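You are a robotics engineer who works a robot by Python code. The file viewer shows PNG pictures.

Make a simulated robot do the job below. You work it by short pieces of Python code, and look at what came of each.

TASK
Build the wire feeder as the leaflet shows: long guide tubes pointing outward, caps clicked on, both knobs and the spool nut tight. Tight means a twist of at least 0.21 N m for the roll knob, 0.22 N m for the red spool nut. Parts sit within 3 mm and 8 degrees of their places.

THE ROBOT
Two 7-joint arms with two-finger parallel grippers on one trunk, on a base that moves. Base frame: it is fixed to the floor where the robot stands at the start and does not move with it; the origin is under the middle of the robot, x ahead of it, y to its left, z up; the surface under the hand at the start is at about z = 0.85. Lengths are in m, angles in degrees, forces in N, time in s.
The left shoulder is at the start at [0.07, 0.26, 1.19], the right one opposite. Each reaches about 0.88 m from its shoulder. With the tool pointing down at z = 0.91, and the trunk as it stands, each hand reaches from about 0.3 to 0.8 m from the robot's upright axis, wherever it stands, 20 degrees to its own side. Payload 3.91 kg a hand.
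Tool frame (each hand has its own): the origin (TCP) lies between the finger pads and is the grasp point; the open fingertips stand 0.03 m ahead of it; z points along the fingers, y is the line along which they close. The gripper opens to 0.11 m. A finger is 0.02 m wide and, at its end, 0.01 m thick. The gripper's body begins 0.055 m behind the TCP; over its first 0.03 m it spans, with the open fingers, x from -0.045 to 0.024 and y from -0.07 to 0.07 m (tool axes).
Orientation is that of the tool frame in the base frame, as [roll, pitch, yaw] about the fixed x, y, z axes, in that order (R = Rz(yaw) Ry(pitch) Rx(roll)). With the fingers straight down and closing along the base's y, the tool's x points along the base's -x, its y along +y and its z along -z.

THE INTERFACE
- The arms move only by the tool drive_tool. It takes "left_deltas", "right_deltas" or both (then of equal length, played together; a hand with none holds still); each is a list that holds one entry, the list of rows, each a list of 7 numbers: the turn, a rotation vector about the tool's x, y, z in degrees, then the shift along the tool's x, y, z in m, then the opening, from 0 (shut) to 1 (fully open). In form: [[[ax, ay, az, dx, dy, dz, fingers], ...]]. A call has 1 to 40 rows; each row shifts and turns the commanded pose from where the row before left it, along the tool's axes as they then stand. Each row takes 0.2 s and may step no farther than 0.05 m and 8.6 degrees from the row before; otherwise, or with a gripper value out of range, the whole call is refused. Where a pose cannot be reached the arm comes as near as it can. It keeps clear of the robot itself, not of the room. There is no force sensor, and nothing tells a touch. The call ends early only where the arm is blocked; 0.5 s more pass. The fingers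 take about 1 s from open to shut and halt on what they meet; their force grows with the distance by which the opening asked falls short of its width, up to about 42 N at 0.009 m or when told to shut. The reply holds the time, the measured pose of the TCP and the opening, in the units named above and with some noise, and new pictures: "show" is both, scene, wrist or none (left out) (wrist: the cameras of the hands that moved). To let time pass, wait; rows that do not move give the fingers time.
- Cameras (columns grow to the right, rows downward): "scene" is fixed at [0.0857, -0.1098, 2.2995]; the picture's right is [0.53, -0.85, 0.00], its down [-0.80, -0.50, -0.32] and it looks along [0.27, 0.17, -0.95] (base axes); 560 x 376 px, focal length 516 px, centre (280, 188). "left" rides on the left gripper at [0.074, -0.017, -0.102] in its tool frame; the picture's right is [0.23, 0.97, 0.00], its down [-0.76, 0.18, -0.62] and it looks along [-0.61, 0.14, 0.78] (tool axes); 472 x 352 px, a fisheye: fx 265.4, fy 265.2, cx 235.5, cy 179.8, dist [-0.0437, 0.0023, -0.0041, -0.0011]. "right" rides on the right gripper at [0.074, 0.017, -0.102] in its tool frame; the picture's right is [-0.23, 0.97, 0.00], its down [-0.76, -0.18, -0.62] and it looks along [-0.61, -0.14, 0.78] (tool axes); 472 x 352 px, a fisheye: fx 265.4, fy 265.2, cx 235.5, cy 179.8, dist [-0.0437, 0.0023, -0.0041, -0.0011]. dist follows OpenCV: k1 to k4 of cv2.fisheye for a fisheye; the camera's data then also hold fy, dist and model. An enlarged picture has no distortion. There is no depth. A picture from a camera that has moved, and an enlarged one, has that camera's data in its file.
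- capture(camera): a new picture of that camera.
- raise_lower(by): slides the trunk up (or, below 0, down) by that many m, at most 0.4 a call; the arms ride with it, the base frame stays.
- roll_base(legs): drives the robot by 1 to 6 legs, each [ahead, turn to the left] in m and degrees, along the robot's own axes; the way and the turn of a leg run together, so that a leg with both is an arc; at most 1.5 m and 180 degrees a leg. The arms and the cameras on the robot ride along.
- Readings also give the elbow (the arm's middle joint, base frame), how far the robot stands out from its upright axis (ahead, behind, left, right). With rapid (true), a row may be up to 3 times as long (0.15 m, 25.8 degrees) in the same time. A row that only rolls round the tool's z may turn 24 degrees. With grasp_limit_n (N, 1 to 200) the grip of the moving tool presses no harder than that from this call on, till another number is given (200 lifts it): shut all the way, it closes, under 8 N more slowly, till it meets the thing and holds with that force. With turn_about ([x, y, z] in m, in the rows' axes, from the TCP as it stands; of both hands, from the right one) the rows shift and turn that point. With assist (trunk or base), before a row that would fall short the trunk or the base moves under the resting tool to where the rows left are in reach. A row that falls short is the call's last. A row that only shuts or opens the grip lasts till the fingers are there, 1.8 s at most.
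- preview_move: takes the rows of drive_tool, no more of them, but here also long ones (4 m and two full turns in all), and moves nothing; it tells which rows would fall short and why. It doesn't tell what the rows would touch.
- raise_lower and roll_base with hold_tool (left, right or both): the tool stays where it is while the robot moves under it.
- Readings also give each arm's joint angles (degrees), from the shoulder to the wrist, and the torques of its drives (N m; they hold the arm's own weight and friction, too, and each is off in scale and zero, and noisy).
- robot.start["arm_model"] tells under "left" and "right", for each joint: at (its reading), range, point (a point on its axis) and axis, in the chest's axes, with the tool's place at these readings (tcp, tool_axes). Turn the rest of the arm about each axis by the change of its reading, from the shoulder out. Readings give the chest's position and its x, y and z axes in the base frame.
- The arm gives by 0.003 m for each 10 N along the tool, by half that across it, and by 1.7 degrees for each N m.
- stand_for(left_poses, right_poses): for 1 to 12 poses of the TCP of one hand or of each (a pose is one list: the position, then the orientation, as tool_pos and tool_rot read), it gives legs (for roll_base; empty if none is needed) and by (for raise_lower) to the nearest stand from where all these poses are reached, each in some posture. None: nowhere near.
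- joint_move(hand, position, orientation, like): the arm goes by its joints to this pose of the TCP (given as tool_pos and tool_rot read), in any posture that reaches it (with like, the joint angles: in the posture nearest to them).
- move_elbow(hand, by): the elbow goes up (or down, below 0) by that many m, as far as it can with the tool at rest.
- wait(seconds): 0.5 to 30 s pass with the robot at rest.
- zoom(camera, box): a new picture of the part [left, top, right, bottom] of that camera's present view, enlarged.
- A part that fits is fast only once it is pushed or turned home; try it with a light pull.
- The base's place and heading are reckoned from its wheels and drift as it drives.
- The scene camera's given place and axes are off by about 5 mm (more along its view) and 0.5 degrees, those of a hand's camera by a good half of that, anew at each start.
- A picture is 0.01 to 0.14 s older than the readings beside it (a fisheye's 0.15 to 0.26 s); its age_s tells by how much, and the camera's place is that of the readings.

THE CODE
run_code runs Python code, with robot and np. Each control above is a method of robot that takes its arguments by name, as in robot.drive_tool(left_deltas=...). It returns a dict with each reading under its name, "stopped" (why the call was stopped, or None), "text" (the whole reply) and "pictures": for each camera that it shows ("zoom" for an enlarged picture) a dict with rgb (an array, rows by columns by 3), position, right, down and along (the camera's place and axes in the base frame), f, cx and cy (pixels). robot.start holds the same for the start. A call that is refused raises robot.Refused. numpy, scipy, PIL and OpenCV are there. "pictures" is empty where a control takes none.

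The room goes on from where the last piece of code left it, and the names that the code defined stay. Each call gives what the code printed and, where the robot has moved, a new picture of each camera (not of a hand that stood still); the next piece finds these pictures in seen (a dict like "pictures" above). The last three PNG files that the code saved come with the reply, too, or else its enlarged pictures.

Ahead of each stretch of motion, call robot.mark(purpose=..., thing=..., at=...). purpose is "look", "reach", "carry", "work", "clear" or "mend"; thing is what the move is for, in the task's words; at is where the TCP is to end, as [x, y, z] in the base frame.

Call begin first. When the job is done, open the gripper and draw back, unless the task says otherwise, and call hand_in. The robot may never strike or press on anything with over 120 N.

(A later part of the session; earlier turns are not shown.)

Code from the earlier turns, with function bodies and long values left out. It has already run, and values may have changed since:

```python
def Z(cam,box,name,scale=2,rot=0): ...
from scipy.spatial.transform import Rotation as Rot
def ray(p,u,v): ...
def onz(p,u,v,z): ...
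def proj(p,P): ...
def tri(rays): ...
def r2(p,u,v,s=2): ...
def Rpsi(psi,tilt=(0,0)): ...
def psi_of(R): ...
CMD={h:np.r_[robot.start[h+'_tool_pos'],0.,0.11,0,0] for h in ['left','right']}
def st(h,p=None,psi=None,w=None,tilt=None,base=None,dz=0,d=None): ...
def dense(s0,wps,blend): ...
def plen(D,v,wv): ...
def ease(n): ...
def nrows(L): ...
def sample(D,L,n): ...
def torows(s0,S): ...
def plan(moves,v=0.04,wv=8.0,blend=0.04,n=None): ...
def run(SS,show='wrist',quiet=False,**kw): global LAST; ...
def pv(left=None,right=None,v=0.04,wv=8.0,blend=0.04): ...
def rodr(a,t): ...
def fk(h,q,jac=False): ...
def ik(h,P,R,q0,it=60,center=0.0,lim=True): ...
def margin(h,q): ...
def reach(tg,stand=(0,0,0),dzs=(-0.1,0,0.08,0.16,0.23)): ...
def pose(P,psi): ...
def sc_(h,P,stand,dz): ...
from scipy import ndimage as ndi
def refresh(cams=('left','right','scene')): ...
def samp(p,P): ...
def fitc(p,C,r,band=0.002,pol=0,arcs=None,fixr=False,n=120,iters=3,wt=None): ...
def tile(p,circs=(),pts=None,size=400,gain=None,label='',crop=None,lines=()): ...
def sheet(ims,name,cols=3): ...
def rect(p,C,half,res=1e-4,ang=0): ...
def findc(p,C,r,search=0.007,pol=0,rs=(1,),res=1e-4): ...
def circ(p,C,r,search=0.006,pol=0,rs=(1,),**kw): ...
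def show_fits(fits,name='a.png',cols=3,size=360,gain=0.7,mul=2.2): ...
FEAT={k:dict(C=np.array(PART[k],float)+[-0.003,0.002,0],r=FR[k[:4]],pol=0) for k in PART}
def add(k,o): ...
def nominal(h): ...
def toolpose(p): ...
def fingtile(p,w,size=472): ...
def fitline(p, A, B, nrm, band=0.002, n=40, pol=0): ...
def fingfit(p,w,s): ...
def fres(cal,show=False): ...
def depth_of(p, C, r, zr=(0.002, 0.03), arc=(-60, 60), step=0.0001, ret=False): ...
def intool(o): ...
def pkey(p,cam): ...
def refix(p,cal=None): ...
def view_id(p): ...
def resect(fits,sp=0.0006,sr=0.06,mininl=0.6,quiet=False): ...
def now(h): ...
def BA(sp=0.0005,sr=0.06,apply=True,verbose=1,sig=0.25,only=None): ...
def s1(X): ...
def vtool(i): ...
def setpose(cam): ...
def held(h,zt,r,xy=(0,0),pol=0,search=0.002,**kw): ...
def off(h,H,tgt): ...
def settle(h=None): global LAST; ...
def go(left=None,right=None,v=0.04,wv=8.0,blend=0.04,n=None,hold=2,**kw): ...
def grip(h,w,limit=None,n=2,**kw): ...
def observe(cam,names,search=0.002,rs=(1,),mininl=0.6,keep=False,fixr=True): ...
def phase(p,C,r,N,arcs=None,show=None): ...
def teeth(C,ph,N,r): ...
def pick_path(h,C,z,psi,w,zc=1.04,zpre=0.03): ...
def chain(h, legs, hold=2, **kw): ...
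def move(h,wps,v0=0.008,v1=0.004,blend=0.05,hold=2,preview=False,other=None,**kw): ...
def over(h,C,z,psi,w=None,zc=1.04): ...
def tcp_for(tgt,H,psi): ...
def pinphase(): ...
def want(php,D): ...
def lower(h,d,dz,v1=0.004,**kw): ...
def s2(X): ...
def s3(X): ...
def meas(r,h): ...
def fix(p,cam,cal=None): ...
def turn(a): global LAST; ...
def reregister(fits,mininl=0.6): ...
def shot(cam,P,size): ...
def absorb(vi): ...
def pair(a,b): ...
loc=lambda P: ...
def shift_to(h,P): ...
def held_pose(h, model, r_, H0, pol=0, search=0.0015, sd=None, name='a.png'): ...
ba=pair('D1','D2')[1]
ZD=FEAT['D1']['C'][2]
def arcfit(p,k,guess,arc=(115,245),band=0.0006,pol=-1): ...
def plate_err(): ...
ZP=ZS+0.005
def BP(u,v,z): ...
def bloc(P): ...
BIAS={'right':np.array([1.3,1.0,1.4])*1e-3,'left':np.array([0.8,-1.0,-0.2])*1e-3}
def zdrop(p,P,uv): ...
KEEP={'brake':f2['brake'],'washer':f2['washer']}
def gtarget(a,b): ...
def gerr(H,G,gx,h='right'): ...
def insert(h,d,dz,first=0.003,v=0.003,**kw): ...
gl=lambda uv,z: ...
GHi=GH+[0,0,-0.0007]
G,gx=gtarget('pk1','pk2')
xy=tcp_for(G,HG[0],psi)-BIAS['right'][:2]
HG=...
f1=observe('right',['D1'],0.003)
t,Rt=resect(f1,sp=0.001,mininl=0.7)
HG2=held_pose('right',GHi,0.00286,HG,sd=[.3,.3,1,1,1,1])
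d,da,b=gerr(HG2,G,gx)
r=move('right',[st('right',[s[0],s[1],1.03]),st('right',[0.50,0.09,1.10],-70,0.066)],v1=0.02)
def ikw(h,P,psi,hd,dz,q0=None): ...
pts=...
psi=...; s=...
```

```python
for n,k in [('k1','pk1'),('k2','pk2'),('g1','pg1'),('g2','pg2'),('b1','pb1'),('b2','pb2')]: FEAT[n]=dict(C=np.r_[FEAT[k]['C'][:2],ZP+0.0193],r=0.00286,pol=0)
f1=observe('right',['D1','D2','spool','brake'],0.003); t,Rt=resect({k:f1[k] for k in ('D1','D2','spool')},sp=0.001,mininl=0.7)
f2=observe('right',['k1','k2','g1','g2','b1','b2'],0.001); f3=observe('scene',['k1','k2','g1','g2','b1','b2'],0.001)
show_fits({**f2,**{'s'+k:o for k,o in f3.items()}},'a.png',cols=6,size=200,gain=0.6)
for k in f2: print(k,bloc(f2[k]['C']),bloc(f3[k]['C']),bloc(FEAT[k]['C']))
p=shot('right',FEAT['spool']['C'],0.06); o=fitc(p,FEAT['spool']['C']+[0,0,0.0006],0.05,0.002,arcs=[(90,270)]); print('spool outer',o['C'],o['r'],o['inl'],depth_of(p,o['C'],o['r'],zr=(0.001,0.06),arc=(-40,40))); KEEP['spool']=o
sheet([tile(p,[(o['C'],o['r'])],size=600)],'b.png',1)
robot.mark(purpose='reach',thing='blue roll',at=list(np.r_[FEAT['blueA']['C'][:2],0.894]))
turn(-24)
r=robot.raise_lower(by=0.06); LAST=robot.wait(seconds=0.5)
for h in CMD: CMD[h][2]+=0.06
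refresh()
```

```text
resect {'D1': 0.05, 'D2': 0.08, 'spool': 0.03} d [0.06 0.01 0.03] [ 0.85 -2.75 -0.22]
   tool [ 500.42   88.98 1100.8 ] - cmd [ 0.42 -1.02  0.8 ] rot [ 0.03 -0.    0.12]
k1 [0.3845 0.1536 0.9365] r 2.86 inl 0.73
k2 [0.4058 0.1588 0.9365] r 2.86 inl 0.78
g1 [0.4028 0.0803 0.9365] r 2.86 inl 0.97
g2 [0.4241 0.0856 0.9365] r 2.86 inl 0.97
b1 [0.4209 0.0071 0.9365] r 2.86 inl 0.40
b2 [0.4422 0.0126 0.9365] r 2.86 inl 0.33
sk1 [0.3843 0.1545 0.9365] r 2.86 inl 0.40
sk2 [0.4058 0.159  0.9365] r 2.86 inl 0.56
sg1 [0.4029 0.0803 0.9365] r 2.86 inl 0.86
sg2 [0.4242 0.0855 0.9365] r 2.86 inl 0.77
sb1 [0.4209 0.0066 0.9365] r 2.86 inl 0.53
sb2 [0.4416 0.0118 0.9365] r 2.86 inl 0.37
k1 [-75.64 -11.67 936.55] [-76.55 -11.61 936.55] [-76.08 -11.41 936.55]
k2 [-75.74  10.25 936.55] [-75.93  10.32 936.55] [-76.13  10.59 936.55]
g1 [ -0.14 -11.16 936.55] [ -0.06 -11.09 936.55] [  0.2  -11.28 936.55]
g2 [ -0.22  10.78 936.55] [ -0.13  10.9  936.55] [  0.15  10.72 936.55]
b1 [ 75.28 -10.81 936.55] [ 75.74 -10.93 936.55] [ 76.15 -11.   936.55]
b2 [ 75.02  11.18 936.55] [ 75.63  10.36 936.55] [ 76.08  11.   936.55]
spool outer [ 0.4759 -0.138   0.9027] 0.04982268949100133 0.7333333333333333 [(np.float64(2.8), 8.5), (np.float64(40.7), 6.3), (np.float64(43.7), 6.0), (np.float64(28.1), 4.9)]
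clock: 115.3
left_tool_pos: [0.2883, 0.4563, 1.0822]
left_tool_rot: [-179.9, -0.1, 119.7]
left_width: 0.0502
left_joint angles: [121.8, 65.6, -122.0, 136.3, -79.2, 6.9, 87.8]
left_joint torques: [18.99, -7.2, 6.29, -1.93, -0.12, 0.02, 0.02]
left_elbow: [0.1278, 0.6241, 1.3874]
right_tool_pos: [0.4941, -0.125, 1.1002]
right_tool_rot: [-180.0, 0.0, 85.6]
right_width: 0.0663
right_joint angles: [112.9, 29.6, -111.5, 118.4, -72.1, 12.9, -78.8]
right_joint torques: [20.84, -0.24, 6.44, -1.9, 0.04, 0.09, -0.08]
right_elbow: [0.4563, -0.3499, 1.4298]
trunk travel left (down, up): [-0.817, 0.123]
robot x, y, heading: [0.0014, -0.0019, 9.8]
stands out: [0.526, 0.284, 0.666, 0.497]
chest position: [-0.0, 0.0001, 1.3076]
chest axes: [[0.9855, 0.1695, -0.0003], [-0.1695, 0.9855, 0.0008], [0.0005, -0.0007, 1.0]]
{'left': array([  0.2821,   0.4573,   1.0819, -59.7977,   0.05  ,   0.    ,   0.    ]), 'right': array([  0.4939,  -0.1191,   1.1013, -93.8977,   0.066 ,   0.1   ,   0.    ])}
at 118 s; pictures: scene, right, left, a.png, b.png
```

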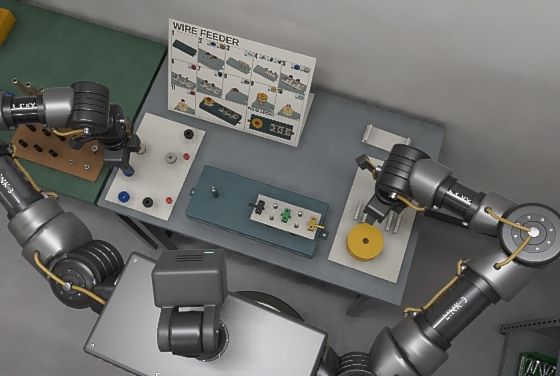

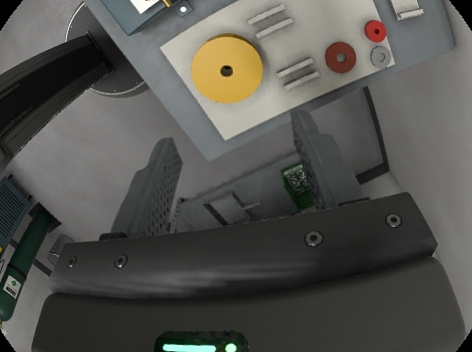

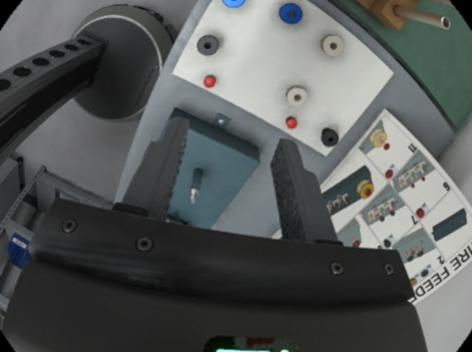

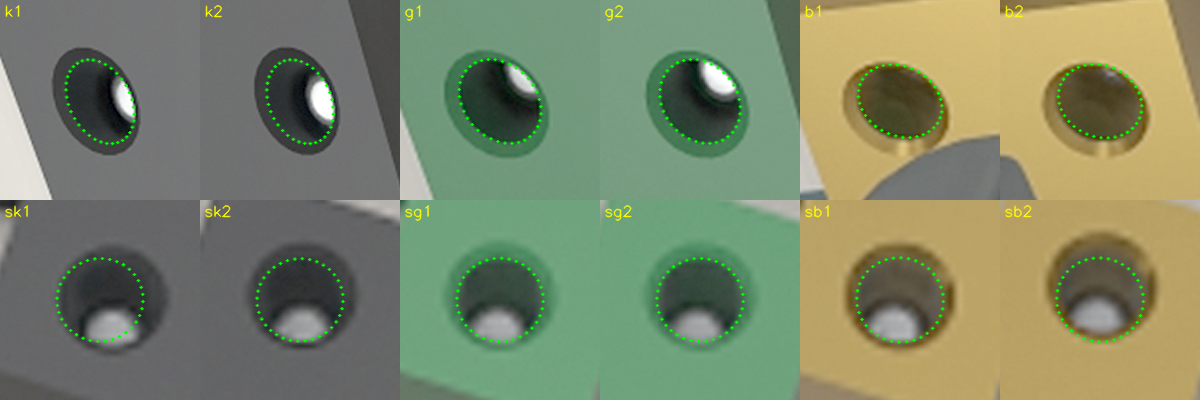

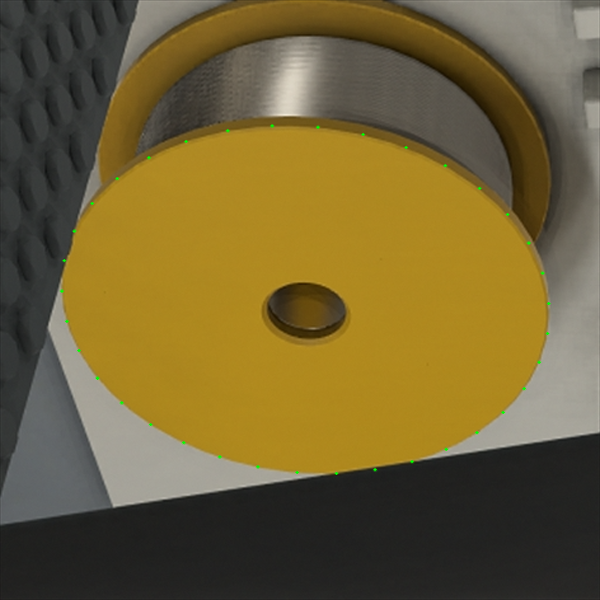

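```python
for k,(u,v) in dict(k1=(-75.8,-11.67),k2=(-75.85,10.3),g1=(-0.1,-11.13),g2=(-0.18,10.85),b1=(75.7,-10.9),b2=(75.6,11.1)).items(): FEAT[k]['C']=BP(u,v,ZP+0.0193)
FEAT['knobB']['r']=0.00431
f1=observe('left',['knobA','knobB','steelA','steelB','blueA','post'],0.009); f2=observe('right',['spool','nut'],0.009)
show_fits({**f1,**f2},'a.png',cols=8,size=150)
for k,o in {**f1,**f2}.items(): print(k,np.round((o['C']-FEAT[k]['C'])*1e3,1),end=' ')
```

```text
knobA [0.4825 0.4724 0.8826] r 4.30 inl 0.97
knobB [0.2437 0.4456 0.8826] r 4.31 inl 0.59
steelA [0.3677 0.5726 0.8711] r 5.92 inl 0.95
steelB [0.3934 0.4767 0.8711] r 5.96 inl 0.93
blueA [0.292  0.5583 0.8711] r 5.96 inl 1.00
post [0.3632 0.2858 0.971 ] r 2.95 inl 0.96
spool [ 0.4751 -0.1362  0.9021] r 8.19 inl 1.00
nut [ 0.7178 -0.1262  0.876 ] r 4.34 inl 0.96
knobA [-1.7 -0.2  0. ] knobB [-1.8 -1.3  0. ] steelA [-2.4 -0.8  0. ] steelB [-1.8 -0.7  0. ] blueA [-2.3 -1.   0. ] post [-1. -1.  0.] spool [-0.8  2.1  0. ] nut [-1.4  2.8  0. ]
at 118 s; pictures: a.png
```

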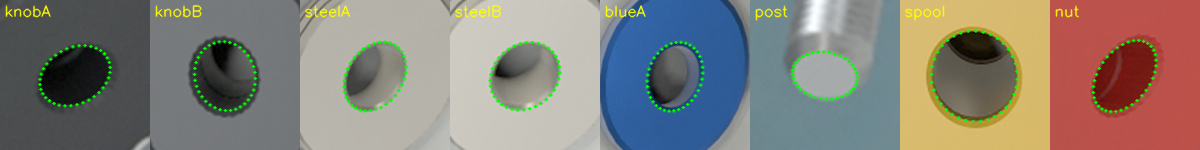

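```python
reregister({k:f1[k] for k in ['knobA','steelA','steelB','blueA','post']}); EPOCH=2
BIAS['left']=np.zeros(3)
def reach_round(name,label,psi,w,ztcp,lands,zc=1.04,other=None,direct=False,h='left',rr=None):
    C=FEAT[name]['C']; P_=np.r_[C[:2],ztcp]-BIAS[h]
    robot.mark(purpose='reach',thing=label,at=[float(C[0]),float(C[1]),float(ztcp)])
    s=CMD[h]
    wps=[st(h,[P_[0],P_[1],P_[2]+0.07],psi,w),st(h,P_,psi,w)] if direct else [st(h,[s[0],s[1],zc]),st(h,[0.37,0.30,zc],s[3]+(psi-s[3])*0.55,w),st(h,[P_[0],P_[1],0.98],psi,w),st(h,P_,psi,w)]
    r=move(h,wps,other=other,v0=0.02 if direct else 0.008)
    if not r: return None
    f1=observe(h,[name]+lands,0.004); show_fits(f1,'a.png',cols=6,size=200); t,Rt=resect(f1,sp=0.001,mininl=0.7)
    print('part in tool',np.round(Rt.inv().apply(C-t)*1e3,2)); return t
t=reach_round('blueA','blue roll',-45,0.045,0.8931,['steelA','steelB','blueB','knobB','knobA'],direct=True,other=[st('right',[0.53,-0.21,1.13],tilt=(0,0))])
```

```text
rereg [ 1.94  0.72 -0.26 -0.26] res mm [ 0.05  0.04 -0.07 -0.04  0.07 -0.06 -0.02  0.05 -0.03  0.01]
left n 12 pos [0.2929 0.5597 0.8928] err mm [-1.4  0.3 -0.3] rot err [ 0.2   0.3  -0.34] psi -45.0 w 0.0452 
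   q [79.5, 65.5, -123.0, 98.6, -48.6, -10.0, 65.9] tq [21.1, 0.8, 5.7, 0.23, -0.1, -0.03, 0.0]
right n 12 pos [ 0.5282 -0.2101  1.1315] err mm [-1.8 -0.1  1.5] rot err [ 0. -0.  0.] psi -94.2 w 0.0663 
   q [112.6, 40.8, -119.3, 113.5, -70.5, 10.1, -95.7] tq [21.5, -2.66, 6.56, -1.58, -0.08, -0.05, -0.09]
blueA [0.2933 0.5613 0.8711] r 5.96 inl 0.79
steelA [0.3711 0.5772 0.8711] r 5.92 inl 0.34
steelB [0.3935 0.4812 0.8711] r 5.96 inl 0.29
blueB [0.2218 0.5234 0.8711] r 5.95 inl 1.00
knobB [0.2442 0.4487 0.8826] r 4.31 inl 0.85
knobA [0.4821 0.4759 0.8826] r 4.30 inl 0.32
resect {'blueA': 0.05, 'blueB': 0.08, 'knobB': 0.07} d [-0.11 -0.02 -0.  ] [ 1.25 -1.8  -0.55]
   tool [295.41 557.15 891.42] - cmd [ 1.11 -2.18 -1.68] rot [ 0.21  0.2  -0.29]
part in tool [ 2.25  0.84 20.3 ]
at 120 s; pictures: scene, right, left, a.png
```

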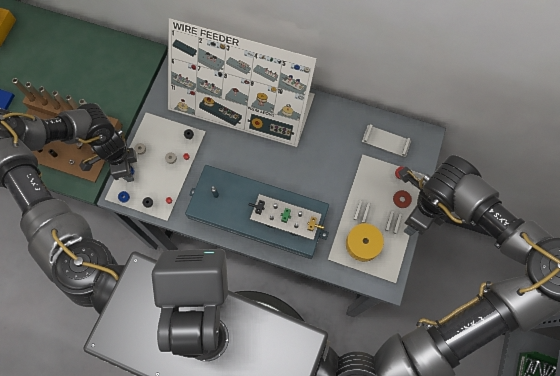

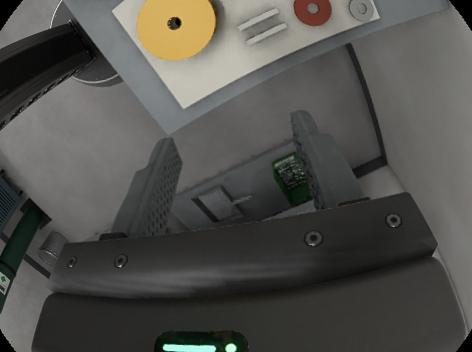

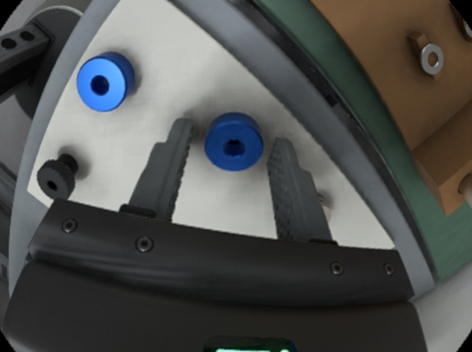

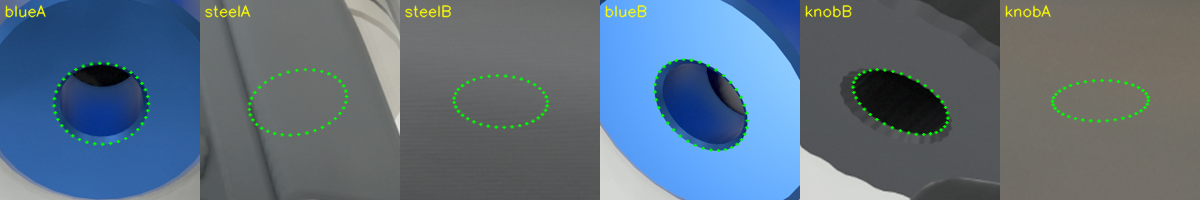

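```python
def upbias(h,k=1.0): BIAS[h]=BIAS[h]*(1-k)+k*(now(h)[0]-CMD[h][:3])
upbias('left')
def take(name,force=20,h='left',z0=None,r=None):
    z0=now(h)[0][2] if z0 is None else z0
    grip(h,0.0,force,n=3)
    o=held(h,z0-FEAT[name]['C'][2],r or FEAT[name]['r'],search=0.0035); print('held',np.round(o['T']*1e3,2),'r %.2f inl %.2f'%(o['r']*1e3,o['inl'])); return o['T']
BASE_L=['D1','D2','g1','g2','k1','k2','b1','b2','I1','I2']
def carry_to(label,tgt,H,psi,zhover,zfinal,lands,h='left',zc=1.04,via=None,mininl=0.8):
    xy=tcp_for(tgt,H,psi)-BIAS[h][:2]; s=CMD[h]
    robot.mark(purpose='carry',thing=label,at=[float(tgt[0]),float(tgt[1]),float(zfinal)])
    wps=[st(h,[s[0],s[1],0.99]),st(h,via or [0.365,0.31,zc],s[3]+(psi-s[3])*0.5),st(h,[xy[0],xy[1],zc],psi),st(h,[xy[0],xy[1],zhover-BIAS[h][2]],psi)]
    r=move(h,wps)
    if not r: return None
    f1=observe(h,lands,0.004); show_fits(f1,'a.png',cols=8,size=150); resect(f1,sp=0.001,mininl=mininl); return off(h,H,tgt)
HELD=take('blueA')
ZI=FEAT['I2']['C'][2]+0.001
d=carry_to('blue roll',FEAT['I2']['C'],HELD,-36.3,ZI+HELD[2]+0.014+0.004,ZP+HELD[2]+0.014,['D1','D2','g1','g2','k1','b1','b2','I1'])
```

```text
left n 3 pos [0.2927 0.5596 0.8925] err mm [-1.6  0.2 -0.6] rot err [ 0.3   0.2  -0.34] psi -45.0 w 0.0315 
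   q [79.5, 65.5, -123.0, 98.5, -48.6, -9.9, 65.8] tq [20.23, 0.17, 5.71, -0.15, -0.17, -0.02, 0.0]
held [ 2.03  0.04 20.3 ] r 5.98 inl 0.78
left n 22 pos [0.439  0.0537 0.9803] err mm [-0.2  0.9 -0.2] rot err [ 0.3  -0.1  -0.14] psi -36.3 w 0.0315 
   q [86.2, -6.2, -112.7, 89.1, -67.5, -3.4, 139.1] tq [32.04, -2.21, 7.53, -0.4, -0.1, 0.03, 0.02]
D1 [0.3877 0.1166 0.9436] r 2.97 inl 1.00
D2 [0.4047 0.0472 0.9436] r 2.96 inl 0.78
g1 [0.4018 0.0834 0.9365] r 2.86 inl 0.89
g2 [0.423  0.0886 0.9365] r 2.86 inl 1.00
b1 [0.4195 0.0105 0.9365] r 2.86 inl 0.40
b2 [0.4399 0.0089 0.9365] r 2.86 inl 0.42
I1 [0.4204 0.1245 0.9396] r 4.95 inl 0.87
resect {'D1': 0.03, 'g1': 0.02, 'g2': 0.03, 'I1': 0.04} d [-0.01 -0.01 -0.02] [ 0.8  -3.02  1.14]
   tool [440.75  51.04 980.93] - cmd [ 1.56 -1.78  0.48] rot [ 0.22 -0.13 -0.11]
part [439.12  52.18 960.63] to go [-0.43 -0.31]
at 126 s; pictures: scene, left, a.png
```

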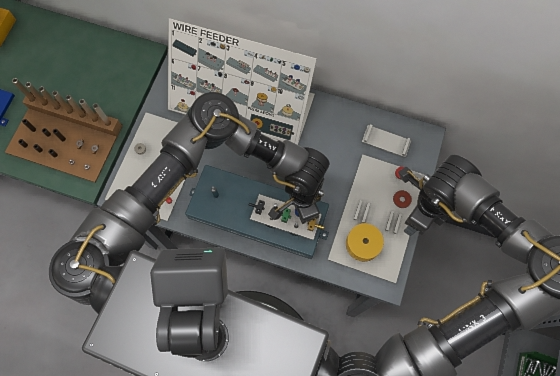

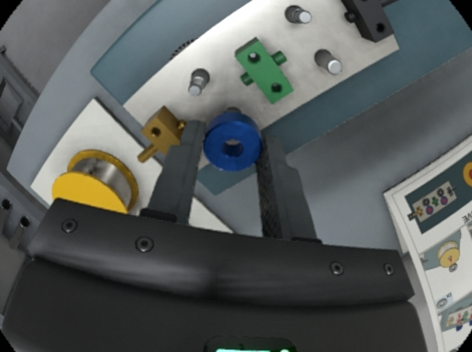

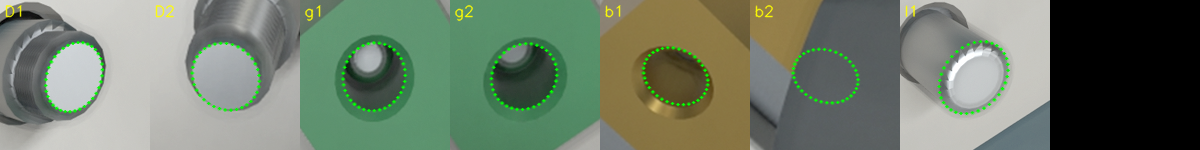

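```python
p=fix(robot.zoom(camera='scene',box=[240,175,333,237])['pictures']['zoom'],'scene')
print('stub ends',bloc(onz(p,812/2,578/2,ZP+0.007)),bloc(onz(p,298/2,412/2,ZP+0.007)))
OBST=[('box',-84,-68,-18.7,17.3,20),('box',-68,-63.3,-4.7,3.3,11),('box',-8,8,-18,18,20),('box',-15,15,-4,4,11),('box',67.7,83.7,-18,18,20),('box',63,68,-4,4,11),
      ('cyl',-36,-17,5,26.4),('cyl',36,-17,5,26.4),('cyl',-36,17,5,23.4),('cyl',36,17,5,23.4)]
def clear(uv,psi,w,xoff,ztip,extra=()):
    a=np.radians(psi-ba); ex=np.array([np.cos(a),np.sin(a)]); ey=np.array([-ex[1],ex[0]]); c=np.array(uv)+ex*xoff; best=(99,None)
    for ob in list(OBST)+list(extra):
        top=ob[-1]
        if top<=ztip-1.0 or (ob[0]=='cyl' and np.hypot(ob[1]-uv[0],ob[2]-uv[1])<1): continue
        th=10+0.1*max(0,top-ztip); X,Y=np.meshgrid(np.linspace(-10,10,41),np.linspace(w/2,w/2+th,12))
        for s in (-1,1):
            P=c+X.reshape(-1,1)*ex+s*Y.reshape(-1,1)*ey
            if ob[0]=='box': dd=np.hypot(np.maximum(0,np.maximum(ob[1]-P[:,0],P[:,0]-ob[2])),np.maximum(0,np.maximum(ob[3]-P[:,1],P[:,1]-ob[4]))).min()
            else: dd=np.hypot(P[:,0]-ob[1],P[:,1]-ob[2]).min()-ob[3]
            if dd<best[0]: best=(round(float(dd),1),ob[:3])
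    return best
print('I2',[(p_,clear((36,17),p_,35.5,2.0,4.3)[0]) for p_ in range(-56,-10,4)])
print('I1',[(p_,clear((-36,17),p_,35.5,0,6)[0]) for p_ in range(-150,-96,4)])
RO=[('cyl',-36,17,16,14),('cyl',36,17,16,14)]
print('D2',[(p_,clear((36,-17),p_,35.5,0,7,RO)[0]) for p_ in range(-150,-120,3)])
print('D1',[(p_,clear((-36,-17),p_,35.5,0,7,RO)[0]) for p_ in range(-30,0,3)])
```

```text
stub ends [ 62.14   0.16 924.25] [-62.17  -0.19 924.25]
I2 [(-56, -0.7), (-52, 1.1), (-48, 2.9), (-44, 1.7), (-40, 0.5), (-36, 0.0), (-32, 0.0), (-28, 0.5), (-24, 0.9), (-20, 0.6), (-16, 0.3), (-12, 0.1)]
I1 [(-150, 0.0), (-146, 0.0), (-142, 0.6), (-138, 1.6), (-134, 2.0), (-130, 1.9), (-126, 1.4), (-122, 0.9), (-118, 1.1), (-114, 2.1), (-110, 3.3), (-106, 1.8), (-102, -0.2), (-98, -1.9)]
D2 [(-150, 0.0), (-147, 0.0), (-144, 0.0), (-141, 1.1), (-138, 1.4), (-135, 1.7), (-132, 1.5), (-129, 1.0), (-126, -0.1), (-123, -1.3)]
D1 [(-30, -1.4), (-27, -0.2), (-24, 0.9), (-21, 1.3), (-18, 1.6), (-15, 1.7), (-12, 1.3), (-9, 0.2), (-6, 0.0), (-3, 0.0)]
at 126 s; pictures: 589_zoom.png
```

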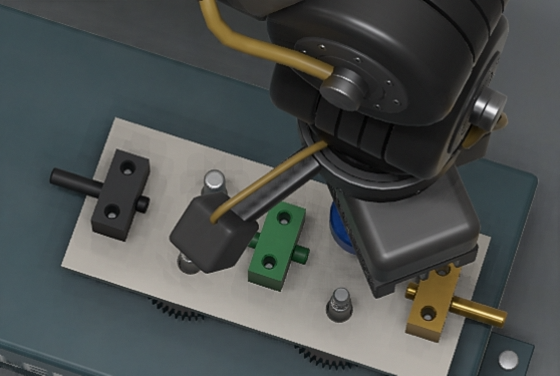

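```python
OBST[1]=('box',-68,-62.2,-4.4,3.6,11); OBST[5]=('box',62.2,68,-4,4,11)
def seat(tgt,H,hpart,zseat,psi=None,h='left',extra=0.0003,v=0.003):
    t,Rt=now(h); psi=CMD[h][3] if psi is None else psi
    Rn=Rot.from_euler('z',psi-CMD[h][3],degrees=True)*Rt; d=(np.array(tgt)-t-Rn.apply(H+[0,0,hpart*0.7]))[:2]
    dz=-(t[2]-H[2]-hpart-zseat)-extra
    return insert(h,d*1.1,dz,psi=psi,v=v)
r=seat(FEAT['I2']['C'],HELD,0.014,ZP,-48.5)
f1=observe('left',['D1','D2','g1','g2','I1','I2'],0.004); resect(f1,sp=0.001,mininl=0.8); d=off('left',HELD,FEAT['I2']['C'])
Z('left',[160,70,310,200],'c.png')
```

```text
left n 8 pos [0.4386 0.0513 0.9503] err mm [ 0.2 -0.9 -0.5] rot err [ 0.2   0.1  -0.24] psi -48.5 w 0.0315 
   q [83.7, -7.4, -116.0, 85.6, -64.3, -4.1, 125.2] tq [29.58, -2.86, 6.36, -0.6, -0.02, 0.12, 0.02]
resect {'D1': 0.01, 'D2': 0.01, 'g1': 0.04, 'g2': 0.02, 'I1': 0.04, 'I2': 0.03} d [0.   0.   0.01] [ 0.81 -1.54  0.77]
   tool [440.21  49.96 951.39] - cmd [ 1.79 -2.21  0.62] rot [ 0.18  0.02 -0.21]
part [438.84  51.46 931.09] to go [-0.15  0.4 ]
at 128 s; pictures: scene, left, c.png
```

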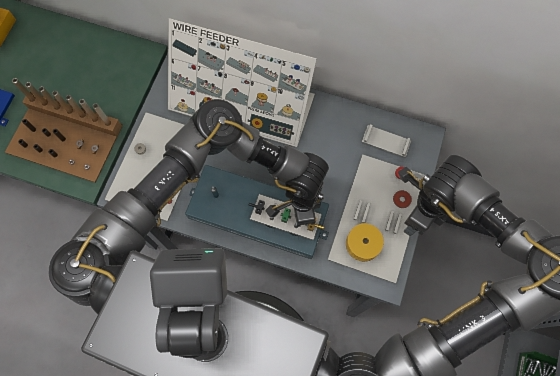

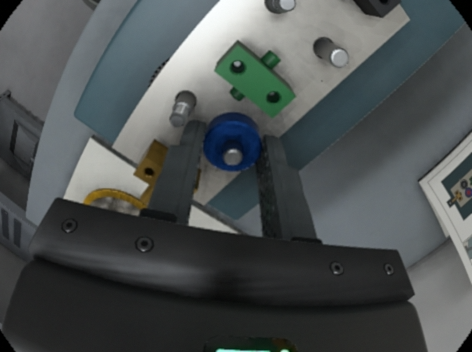

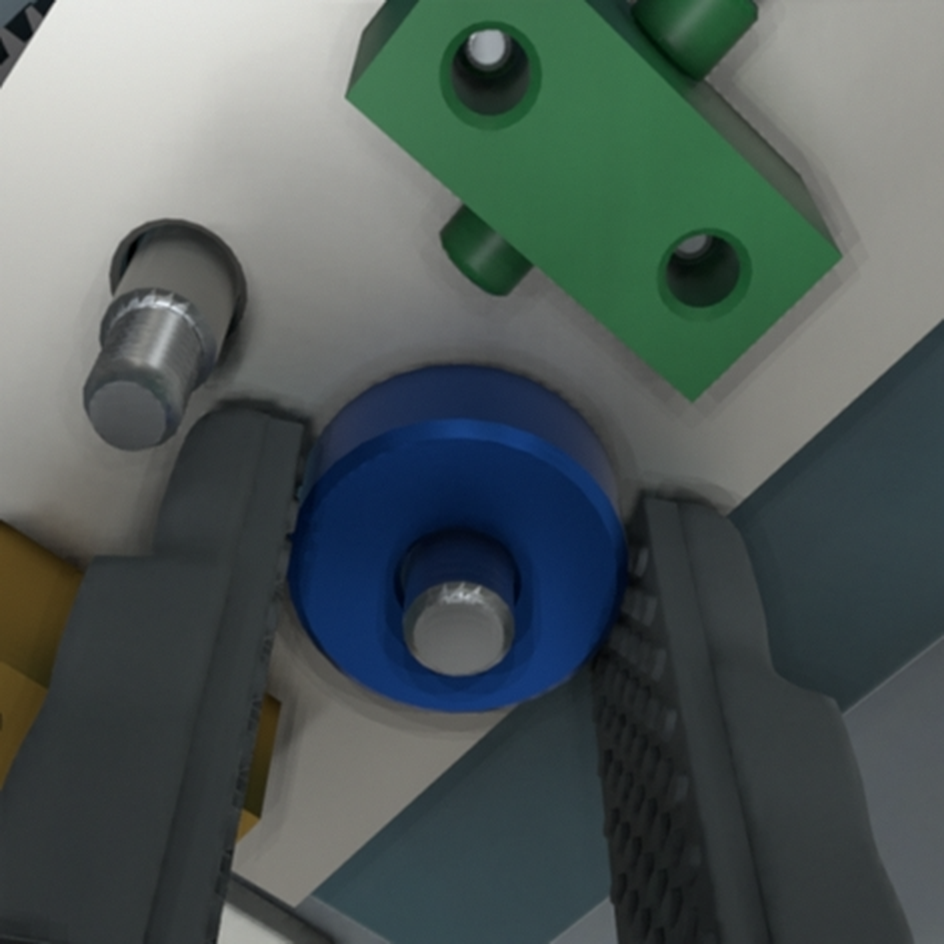

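```python
BB=now('left')[0]-CMD['left'][:3]; BM=BIAS['left'].copy()
def release(label,w,h='left',n=2):
    robot.mark(purpose='clear',thing=label,at=[float(x) for x in CMD[h][:3]]); return grip(h,w,n=n)
release('blue roll',0.035)
t=reach_round('blueB','second blue roll',-110,0.045,0.8941,['steelA','steelB','knobB','knobA','capB'])
```

```text
left n 2 pos [0.4386 0.0522 0.9494] err mm [ 0.2  0.  -1.4] rot err [ 0.3   0.2  -0.24] psi -48.5 w 0.0345 
   q [83.6, -7.5, -116.1, 85.3, -64.3, -4.1, 125.0] tq [30.87, -2.56, 6.97, -0.28, -0.04, 0.01, 0.0]
left n 22 pos [0.221  0.5244 0.8949] err mm [-1.1  0.5 -0.9] rot err [-0.   -0.3  -0.34] psi -110.0 w 0.0443 
   q [77.2, 72.4, -125.4, 112.8, -45.8, -20.1, 3.7] tq [15.36, 0.85, 5.13, 1.23, -0.02, 0.02, -0.03]
blueB [0.2235 0.5229 0.8711] r 5.95 inl 0.82
steelA [0.3706 0.5746 0.8711] r 5.92 inl 0.97
steelB [0.3956 0.4785 0.8711] r 5.96 inl 0.98
knobB [0.2451 0.4515 0.8826] r 4.31 inl 0.29
capB [0.286  0.4067 0.8689] r 8.99 inl 0.32
resect {'blueB': 0.0, 'steelA': 0.01, 'steelB': 0.01} d [-0.02 -0.    0.01] [-0.33 -1.19 -0.15]
   tool [222.3  522.08 894.96] - cmd [ 0.27 -1.82 -0.82] rot [-0.01 -0.25 -0.25]
part in tool [ 0.05  0.91 23.84]
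at 133 s; pictures: scene, left, a.png
```

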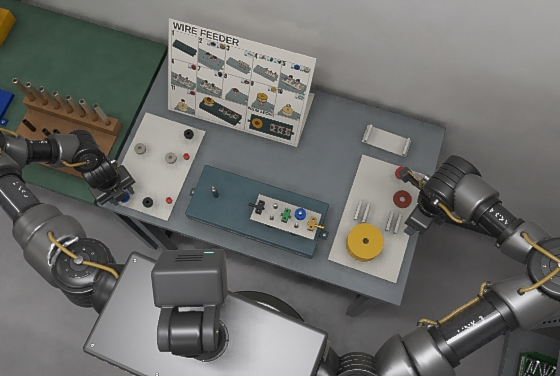

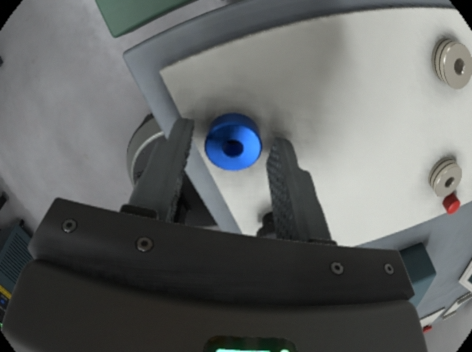

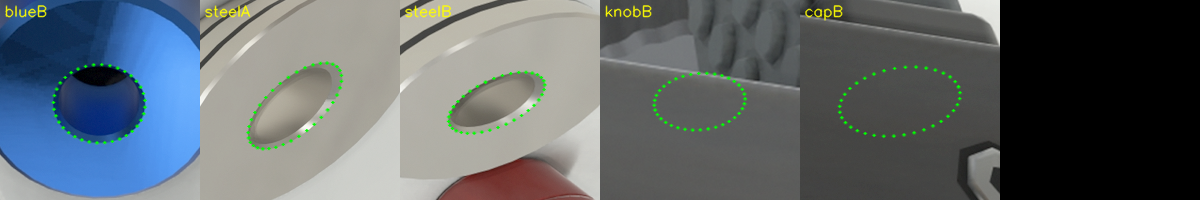

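```python
BM=now('left')[0]-CMD['left'][:3]
HELD=take('blueB'); BIAS['left']=BB.copy()
print('I1',[(p_,clear((-36,17),p_,35,HELD[0]*1e3,HELD[2]*1e3-16)[0]) for p_ in range(-118,-100,2)])
d=carry_to('second blue roll',FEAT['I1']['C'],HELD,-109,ZI+HELD[2]+0.014+0.004,ZP+HELD[2]+0.014,['D1','D2','g1','g2','k1','k2','I2'])
```

```text
left n 3 pos [0.221  0.5245 0.8952] err mm [-1.1  0.6 -0.6] rot err [ 0.1  -0.4  -0.24] psi -110.0 w 0.0307 
   q [77.2, 72.4, -125.3, 112.9, -46.0, -20.1, 3.7] tq [16.28, 0.67, 4.93, 0.8, -0.24, 0.06, 0.02]
held [-1.15  0.12 23.85] r 5.99 inl 0.81
I1 [(-118, 0.0), (-116, 0.0), (-114, 0.4), (-112, 0.9), (-110, 1.5), (-108, 2.1), (-106, 2.7), (-104, 2.0), (-102, 1.0)]
left n 20 pos [0.4194 0.1262 0.9824] err mm [-0.7  1.1  0.7] rot err [ 0.3  -0.1   0.16] psi -109.0 w 0.0307 
   q [88.3, 4.7, -113.1, 102.0, -67.5, -6.1, 67.3] tq [32.1, -1.64, 7.42, 0.04, -0.13, 0.01, 0.02]
D1 [0.3902 0.1144 0.9436] r 2.97 inl 0.35
D2 [0.4037 0.0462 0.9436] r 2.96 inl 0.95
g1 [0.4009 0.0825 0.9365] r 2.86 inl 1.00
g2 [0.4222 0.0877 0.9365] r 2.86 inl 1.00
k1 [0.3828 0.1557 0.9365] r 2.86 inl 0.88
k2 [0.4041 0.1609 0.9365] r 2.86 inl 0.72
I2 [0.4355 0.0524 0.9395] r 4.97 inl 0.44
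resect {'D2': 0.03, 'g1': 0.04, 'g2': 0.03, 'k1': 0.06} d [ 0.03 -0.01  0.1 ] [ 1.8  -1.71  0.7 ]
   tool [421.58 122.7  981.97] - cmd [ 1.45 -2.42  0.27] rot [ 0.19 -0.18  0.09]
part [421.21 121.53 958.13] to go [0.43 0.26]
at 139 s; pictures: scene, left, a.png
```

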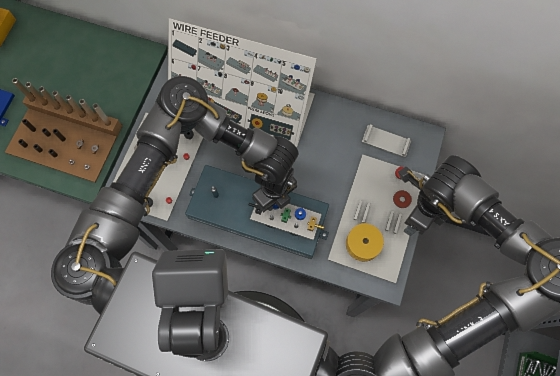

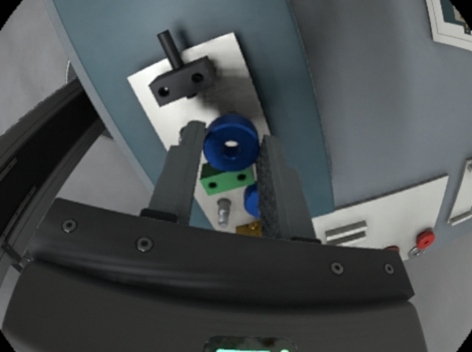

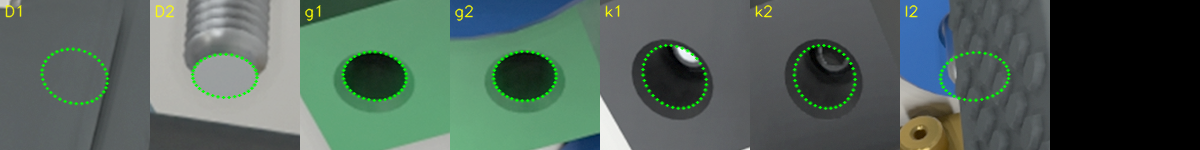

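```python
o=held('left',HELD[2],0.00596,xy=HELD[:2]); print(o['T']*1e3,o['r'])
p=shot('left',o['C'],0.02); oo=fitc(p,o['C']-[0,0,0.001],0.016,0.0006,arcs=[(125,235)]); print('far outer',intool(oo)*1e3,oo['r'],oo['inl'])
o2=fitc(p,o['C'],0.015,0.0005,arcs=[(-55,55),(125,235)]); print('flat',intool(o2)*1e3,o2['r'],o2['inl'])
print(depth_of(p,o['C'],0.016,zr=(0.0,0.02),arc=(-35,35)))
sheet([tile(p,[(o['C'],o['r']),(o['C']-[0,0,0.001],0.016),(o['C']-[0,0,0.013],0.016)],size=800,gain=0.6)],'a.png',1)
```

```text
[-1.3296  0.1859 23.8462] 0.0058770292125467855
far outer [-1.8149  0.4575 24.8469] 0.015195927861686276 0.7567567567567568
flat [-1.3259  0.1334 23.8463] 0.015038272184285826 0.8108108108108109
[(np.float64(1.8), 11.3), (np.float64(13.5), 7.9), (np.float64(16.4), 2.3), (np.float64(14.7), 1.5)]
at 139 s; pictures: a.png
```

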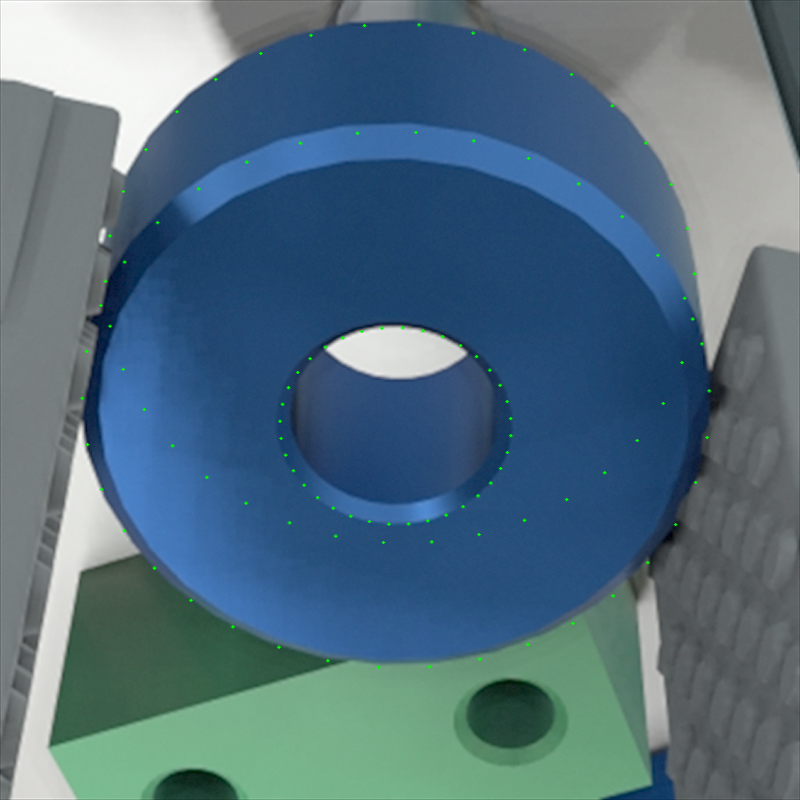

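```python
HELD=np.array([-0.00122,0.00013,HELD[2]-0.0001])
r=seat(FEAT['I1']['C'],HELD,0.014,ZP,-106)
f1=observe('left',['D2','g1','g2','k1','k2','I1'],0.004); resect(f1,sp=0.001,mininl=0.8); d=off('left',HELD,FEAT['I1']['C'])
Z('left',[160,70,310,200],'c.png')
```

```text
left n 8 pos [0.4212 0.1249 0.9551] err mm [ 0.7 -0.6  0.7] rot err [-0.1   0.1  -0.14] psi -106.0 w 0.0307 
   q [84.9, 4.0, -115.2, 98.8, -65.5, -8.9, 68.0] tq [31.6, -1.02, 6.39, -0.19, -0.78, 0.01, 0.03]
resect {'g1': 0.05, 'g2': 0.02, 'k2': 0.02, 'I1': 0.06} d [ 0.01 -0.03  0.04] [ 1.37 -2.71  0.11]
   tool [421.68 122.74 954.71] - cmd [ 1.1  -2.79  0.29] rot [ 0.03  0.14 -0.08]
part [421.47 121.59 930.96] to go [0.17 0.2 ]
at 141 s; pictures: scene, left, c.png
```

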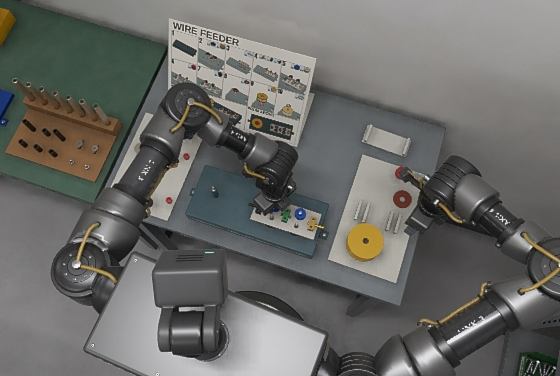

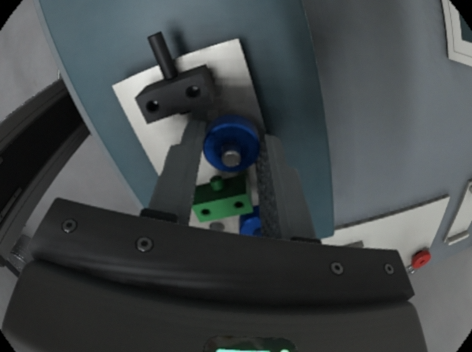

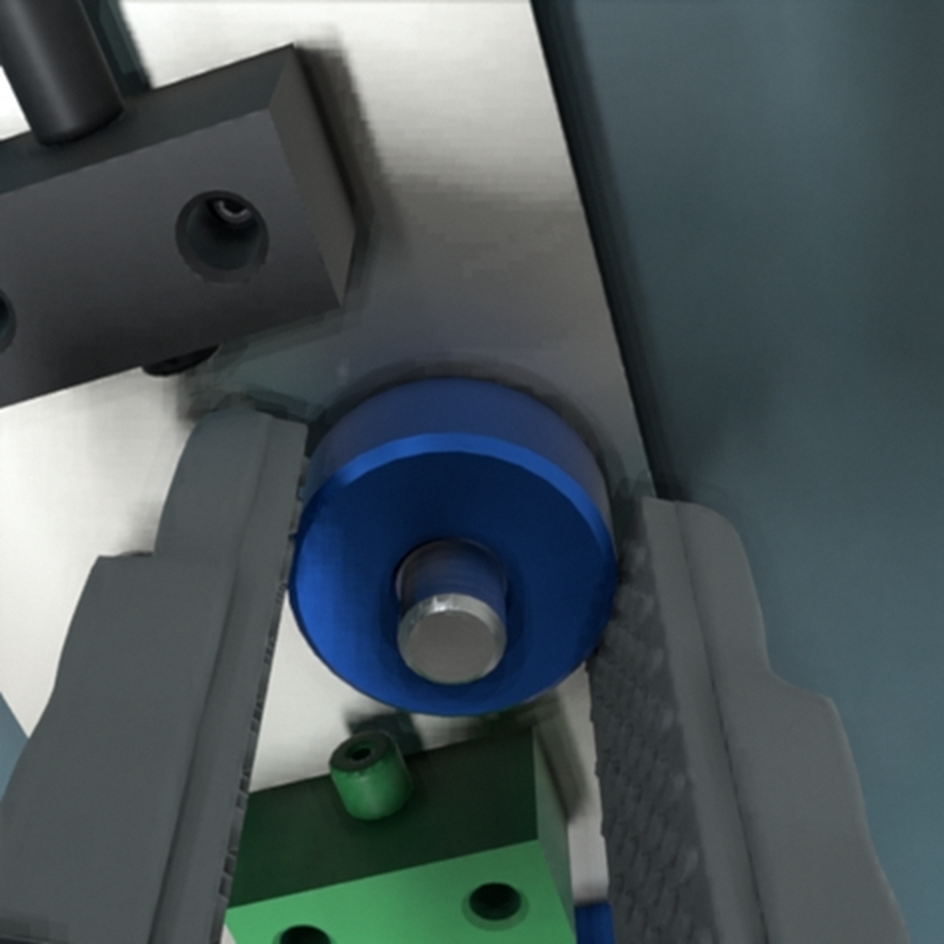

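```python
BB=0.5*(BB+now('left')[0]-CMD['left'][:3])
release('second blue roll',0.0345)
for nm,uv,rg in [('D2',(36,-17),range(-156,-110,3)),('D1',(-36,-17),range(-42,4,3))]:
    print(nm,list(rg))
    for xo in (-6,-4,-2,0,2,4,6): print(xo,[clear(uv,p_,34.5,xo,7,RO)[0] for p_ in rg])
```

```text
left n 2 pos [0.4215 0.1252 0.9547] err mm [ 1.  -0.3  0.3] rot err [-0.1   0.1  -0.14] psi -106.0 w 0.0341 
   q [84.9, 4.0, -115.2, 98.7, -65.5, -8.8, 67.9] tq [30.98, -2.03, 6.91, -0.09, -0.09, 0.0, -0.01]
D2 [-156, -153, -150, -147, -144, -141, -138, -135, -132, -129, -126, -123, -120, -117, -114, -111]
-6 [0.0, 0.0, 0.0, 0.0, 0.0, -1.0, -2.0, -3.0, -3.9, -5.0, -6.1, -7.3, -8.5, -9.8, -11.2, -12.7]
-4 [0.0, 0.0, 0.0, 0.0, 0.0, 0.0, -0.0, -1.0, -1.9, -3.0, -4.1, -5.3, -6.5, -7.8, -9.2, -10.7]
-2 [0.0, 0.0, 0.0, 0.0, 0.0, 0.0, 0.5, 1.0, 0.1, -1.0, -2.1, -3.3, -4.5, -5.8, -7.2, -8.7]
0 [0.0, 0.0, 0.0, 0.0, 0.0, 1.1, 1.6, 1.5, 1.3, 1.0, -0.1, -1.3, -2.5, -3.8, -5.2, -6.7]
2 [0.0, 0.0, 0.0, 0.4, 0.7, 0.8, 0.9, 1.1, 1.3, 1.1, 0.7, 0.3, -0.5, -1.8, -3.2, -4.7]
4 [0.0, 0.0, 1.0, 1.0, 0.4, 0.0, 0.0, 0.0, 0.2, 0.5, 0.7, 0.3, 0.0, 0.0, -1.2, -2.7]
6 [0.2, 1.5, 1.6, 1.0, 0.4, 0.0, 0.0, 0.0, 0.0, 0.0, 0.0, 0.0, 0.0, 0.0, 0.0, -0.7]
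D1 [-42, -39, -36, -33, -30, -27, -24, -21, -18, -15, -12, -9, -6, -3, 0, 3]
-6 [-0.8, 0.0, 0.0, 0.0, 0.0, 0.0, 0.0, 0.0, 0.0, 0.0, 0.0, 0.3, 1.0, 1.2, 1.6, 0.3]
-4 [-2.8, -1.4, 0.0, 0.0, 0.0, 0.4, 0.8, 0.6, 0.4, 0.2, 0.2, 0.3, 1.0, 1.1, 0.0, 0.0]
-2 [-4.8, -3.4, -2.0, -0.7, 0.0, 0.4, 0.8, 1.1, 1.3, 1.2, 1.1, 1.0, 0.5, 0.0, 0.0, 0.0]
0 [-6.8, -5.4, -4.0, -2.7, -1.4, -0.2, 0.8, 1.1, 1.3, 1.4, 1.2, 0.0, 0.0, 0.0, 0.0, 0.0]
2 [-8.8, -7.4, -6.0, -4.7, -3.4, -2.2, -1.1, -0.0, 0.9, 0.7, 0.0, 0.0, 0.0, 0.0, 0.0, 0.0]
4 [-10.8, -9.4, -8.0, -6.7, -5.4, -4.2, -3.1, -2.0, -1.1, -0.1, 0.0, 0.0, 0.0, 0.0, 0.0, 0.0]
6 [-12.8, -11.4, -10.0, -8.7, -7.4, -6.2, -5.1, -4.0, -3.1, -2.1, -1.1, -0.1, 0.0, 0.0, 0.0, 0.0]
at 142 s; pictures: scene, left
```

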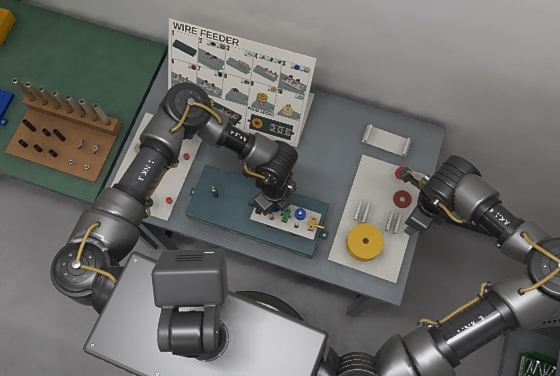

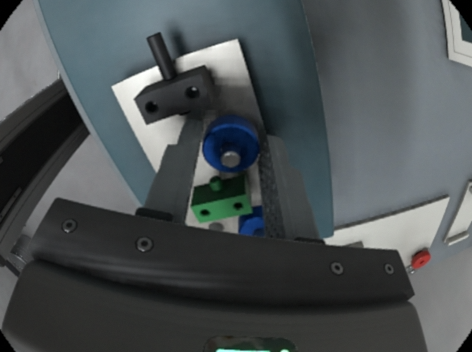

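```python
BIAS['left']=np.array([0.7,-2.0,-1.1])*1e-3
t=reach_round('steelA','steel roll',-136,0.045,0.8936,['steelB','knobA','capA','knobB'])
```

```text
left n 21 pos [0.3676 0.5759 0.8936] err mm [-1.8  0.5 -1.1] rot err [ 0.1  -0.   -0.34] psi -136.0 w 0.0454 
   q [81.2, 56.3, -123.1, 83.9, -49.4, -1.1, -26.9] tq [26.39, 0.43, 5.67, -1.02, -0.13, -0.06, 0.02]
steelA [0.3686 0.5748 0.8711] r 5.92 inl 1.00
steelB [0.3937 0.479  0.8711] r 5.96 inl 0.58
knobA [0.4826 0.4745 0.8826] r 4.30 inl 0.72
capA [0.4227 0.4428 0.869 ] r 8.98 inl 0.51
knobB [0.2476 0.4471 0.8826] r 4.31 inl 0.36
resect {'steelA': 0.02, 'knobA': 0.02} d [-0.03 -0.04 -0.05] [ 1.48 -1.32  0.12]
   tool [369.73 573.37 893.58] - cmd [ 0.34 -2.03 -1.12] rot [ 0.13  0.15 -0.28]
part in tool [ 0.22  0.28 22.45]
at 146 s; pictures: scene, left, a.png
```

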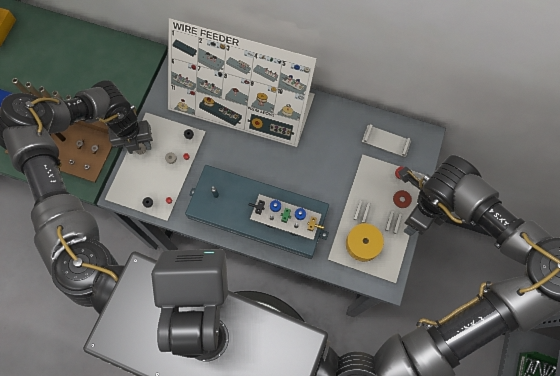

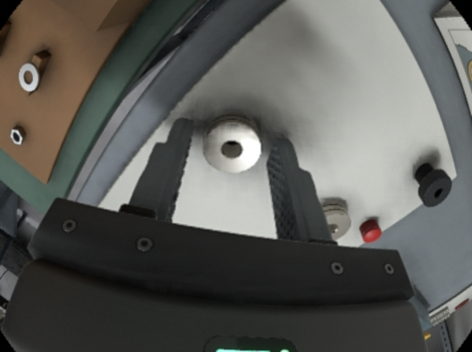

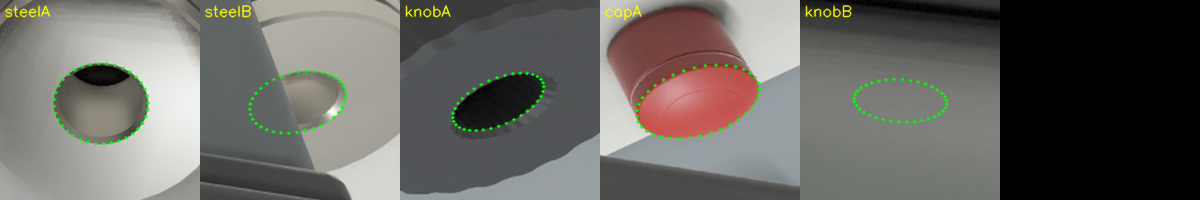

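```python
BM=now('left')[0]-CMD['left'][:3]
HELD=take('steelA'); BIAS['left']=BB.copy()
rg=list(range(-146,-122,2)); cl=[clear((36,-17),p_,34.5,HELD[0]*1e3,HELD[2]*1e3-16,RO)[0] for p_ in rg]; print(list(zip(rg,cl))); psi=rg[int(np.argmax(ndi.minimum_filter1d(cl,3)))]
d=carry_to('steel roll',FEAT['D2']['C'],HELD,psi,ZD+HELD[2]+0.014+0.004,ZP+HELD[2]+0.014,['D1','g1','g2','b1','b2','I2','I1'])
o=held('left',HELD[2],0.00594,xy=HELD[:2]); print(o['T']*1e3,o['r'],o['inl'])
```

```text
left n 3 pos [0.3676 0.5759 0.8931] err mm [-1.8  0.5 -1.6] rot err [ 0.2  -0.   -0.34] psi -136.0 w 0.0318 
   q [81.1, 56.2, -123.1, 83.8, -49.5, -1.0, -26.9] tq [25.48, -0.22, 5.85, -1.54, -0.02, -0.05, 0.0]
held [ 0.4   0.08 22.45] r 5.99 inl 1.00
[(-146, 0.0), (-144, 0.2), (-142, 1.1), (-140, 1.5), (-138, 1.5), (-136, 1.5), (-134, 1.4), (-132, 1.3), (-130, 1.1), (-128, 0.9), (-126, 0.3), (-124, -0.5)]
left n 22 pos [0.4032 0.0452 0.9809] err mm [-0.7 -0.9 -2.7] rot err [-0.1  -0.1  -0.14] psi -138.0 w 0.0318 
   q [87.6, -7.2, -113.7, 97.1, -66.9, -5.3, 45.8] tq [31.0, -1.68, 7.5, -0.2, -0.11, 0.07, 0.02]
D1 [0.3864 0.1169 0.9436] r 2.97 inl 1.00
g1 [0.4005 0.0835 0.9365] r 2.86 inl 0.98
g2 [0.4218 0.0887 0.9365] r 2.86 inl 0.73
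b1 [0.4215 0.0045 0.9365] r 2.86 inl 0.38
b2 [0.4396 0.0151 0.9365] r 2.86 inl 0.62
I2 [0.4363 0.0549 0.9395] r 4.97 inl 1.00
I1 [0.4194 0.1249 0.9396] r 4.95 inl 0.89
resect {'D1': 0.0, 'g1': 0.04, 'I2': 0.03, 'I1': 0.05} d [-0.01 -0.02  0.1 ] [ 2.22 -3.04 -0.06]
   tool [404.83  43.05 982.31] - cmd [ 0.95 -3.12 -1.26] rot [-0.3  -0.07 -0.13]
part [405.24  43.15 959.86] to go [0.44 0.73]
[ 0.2237  0.1492 22.4498] 0.005888469184114321 0.6916666666666667
at 152 s; pictures: scene, left, a.png
```

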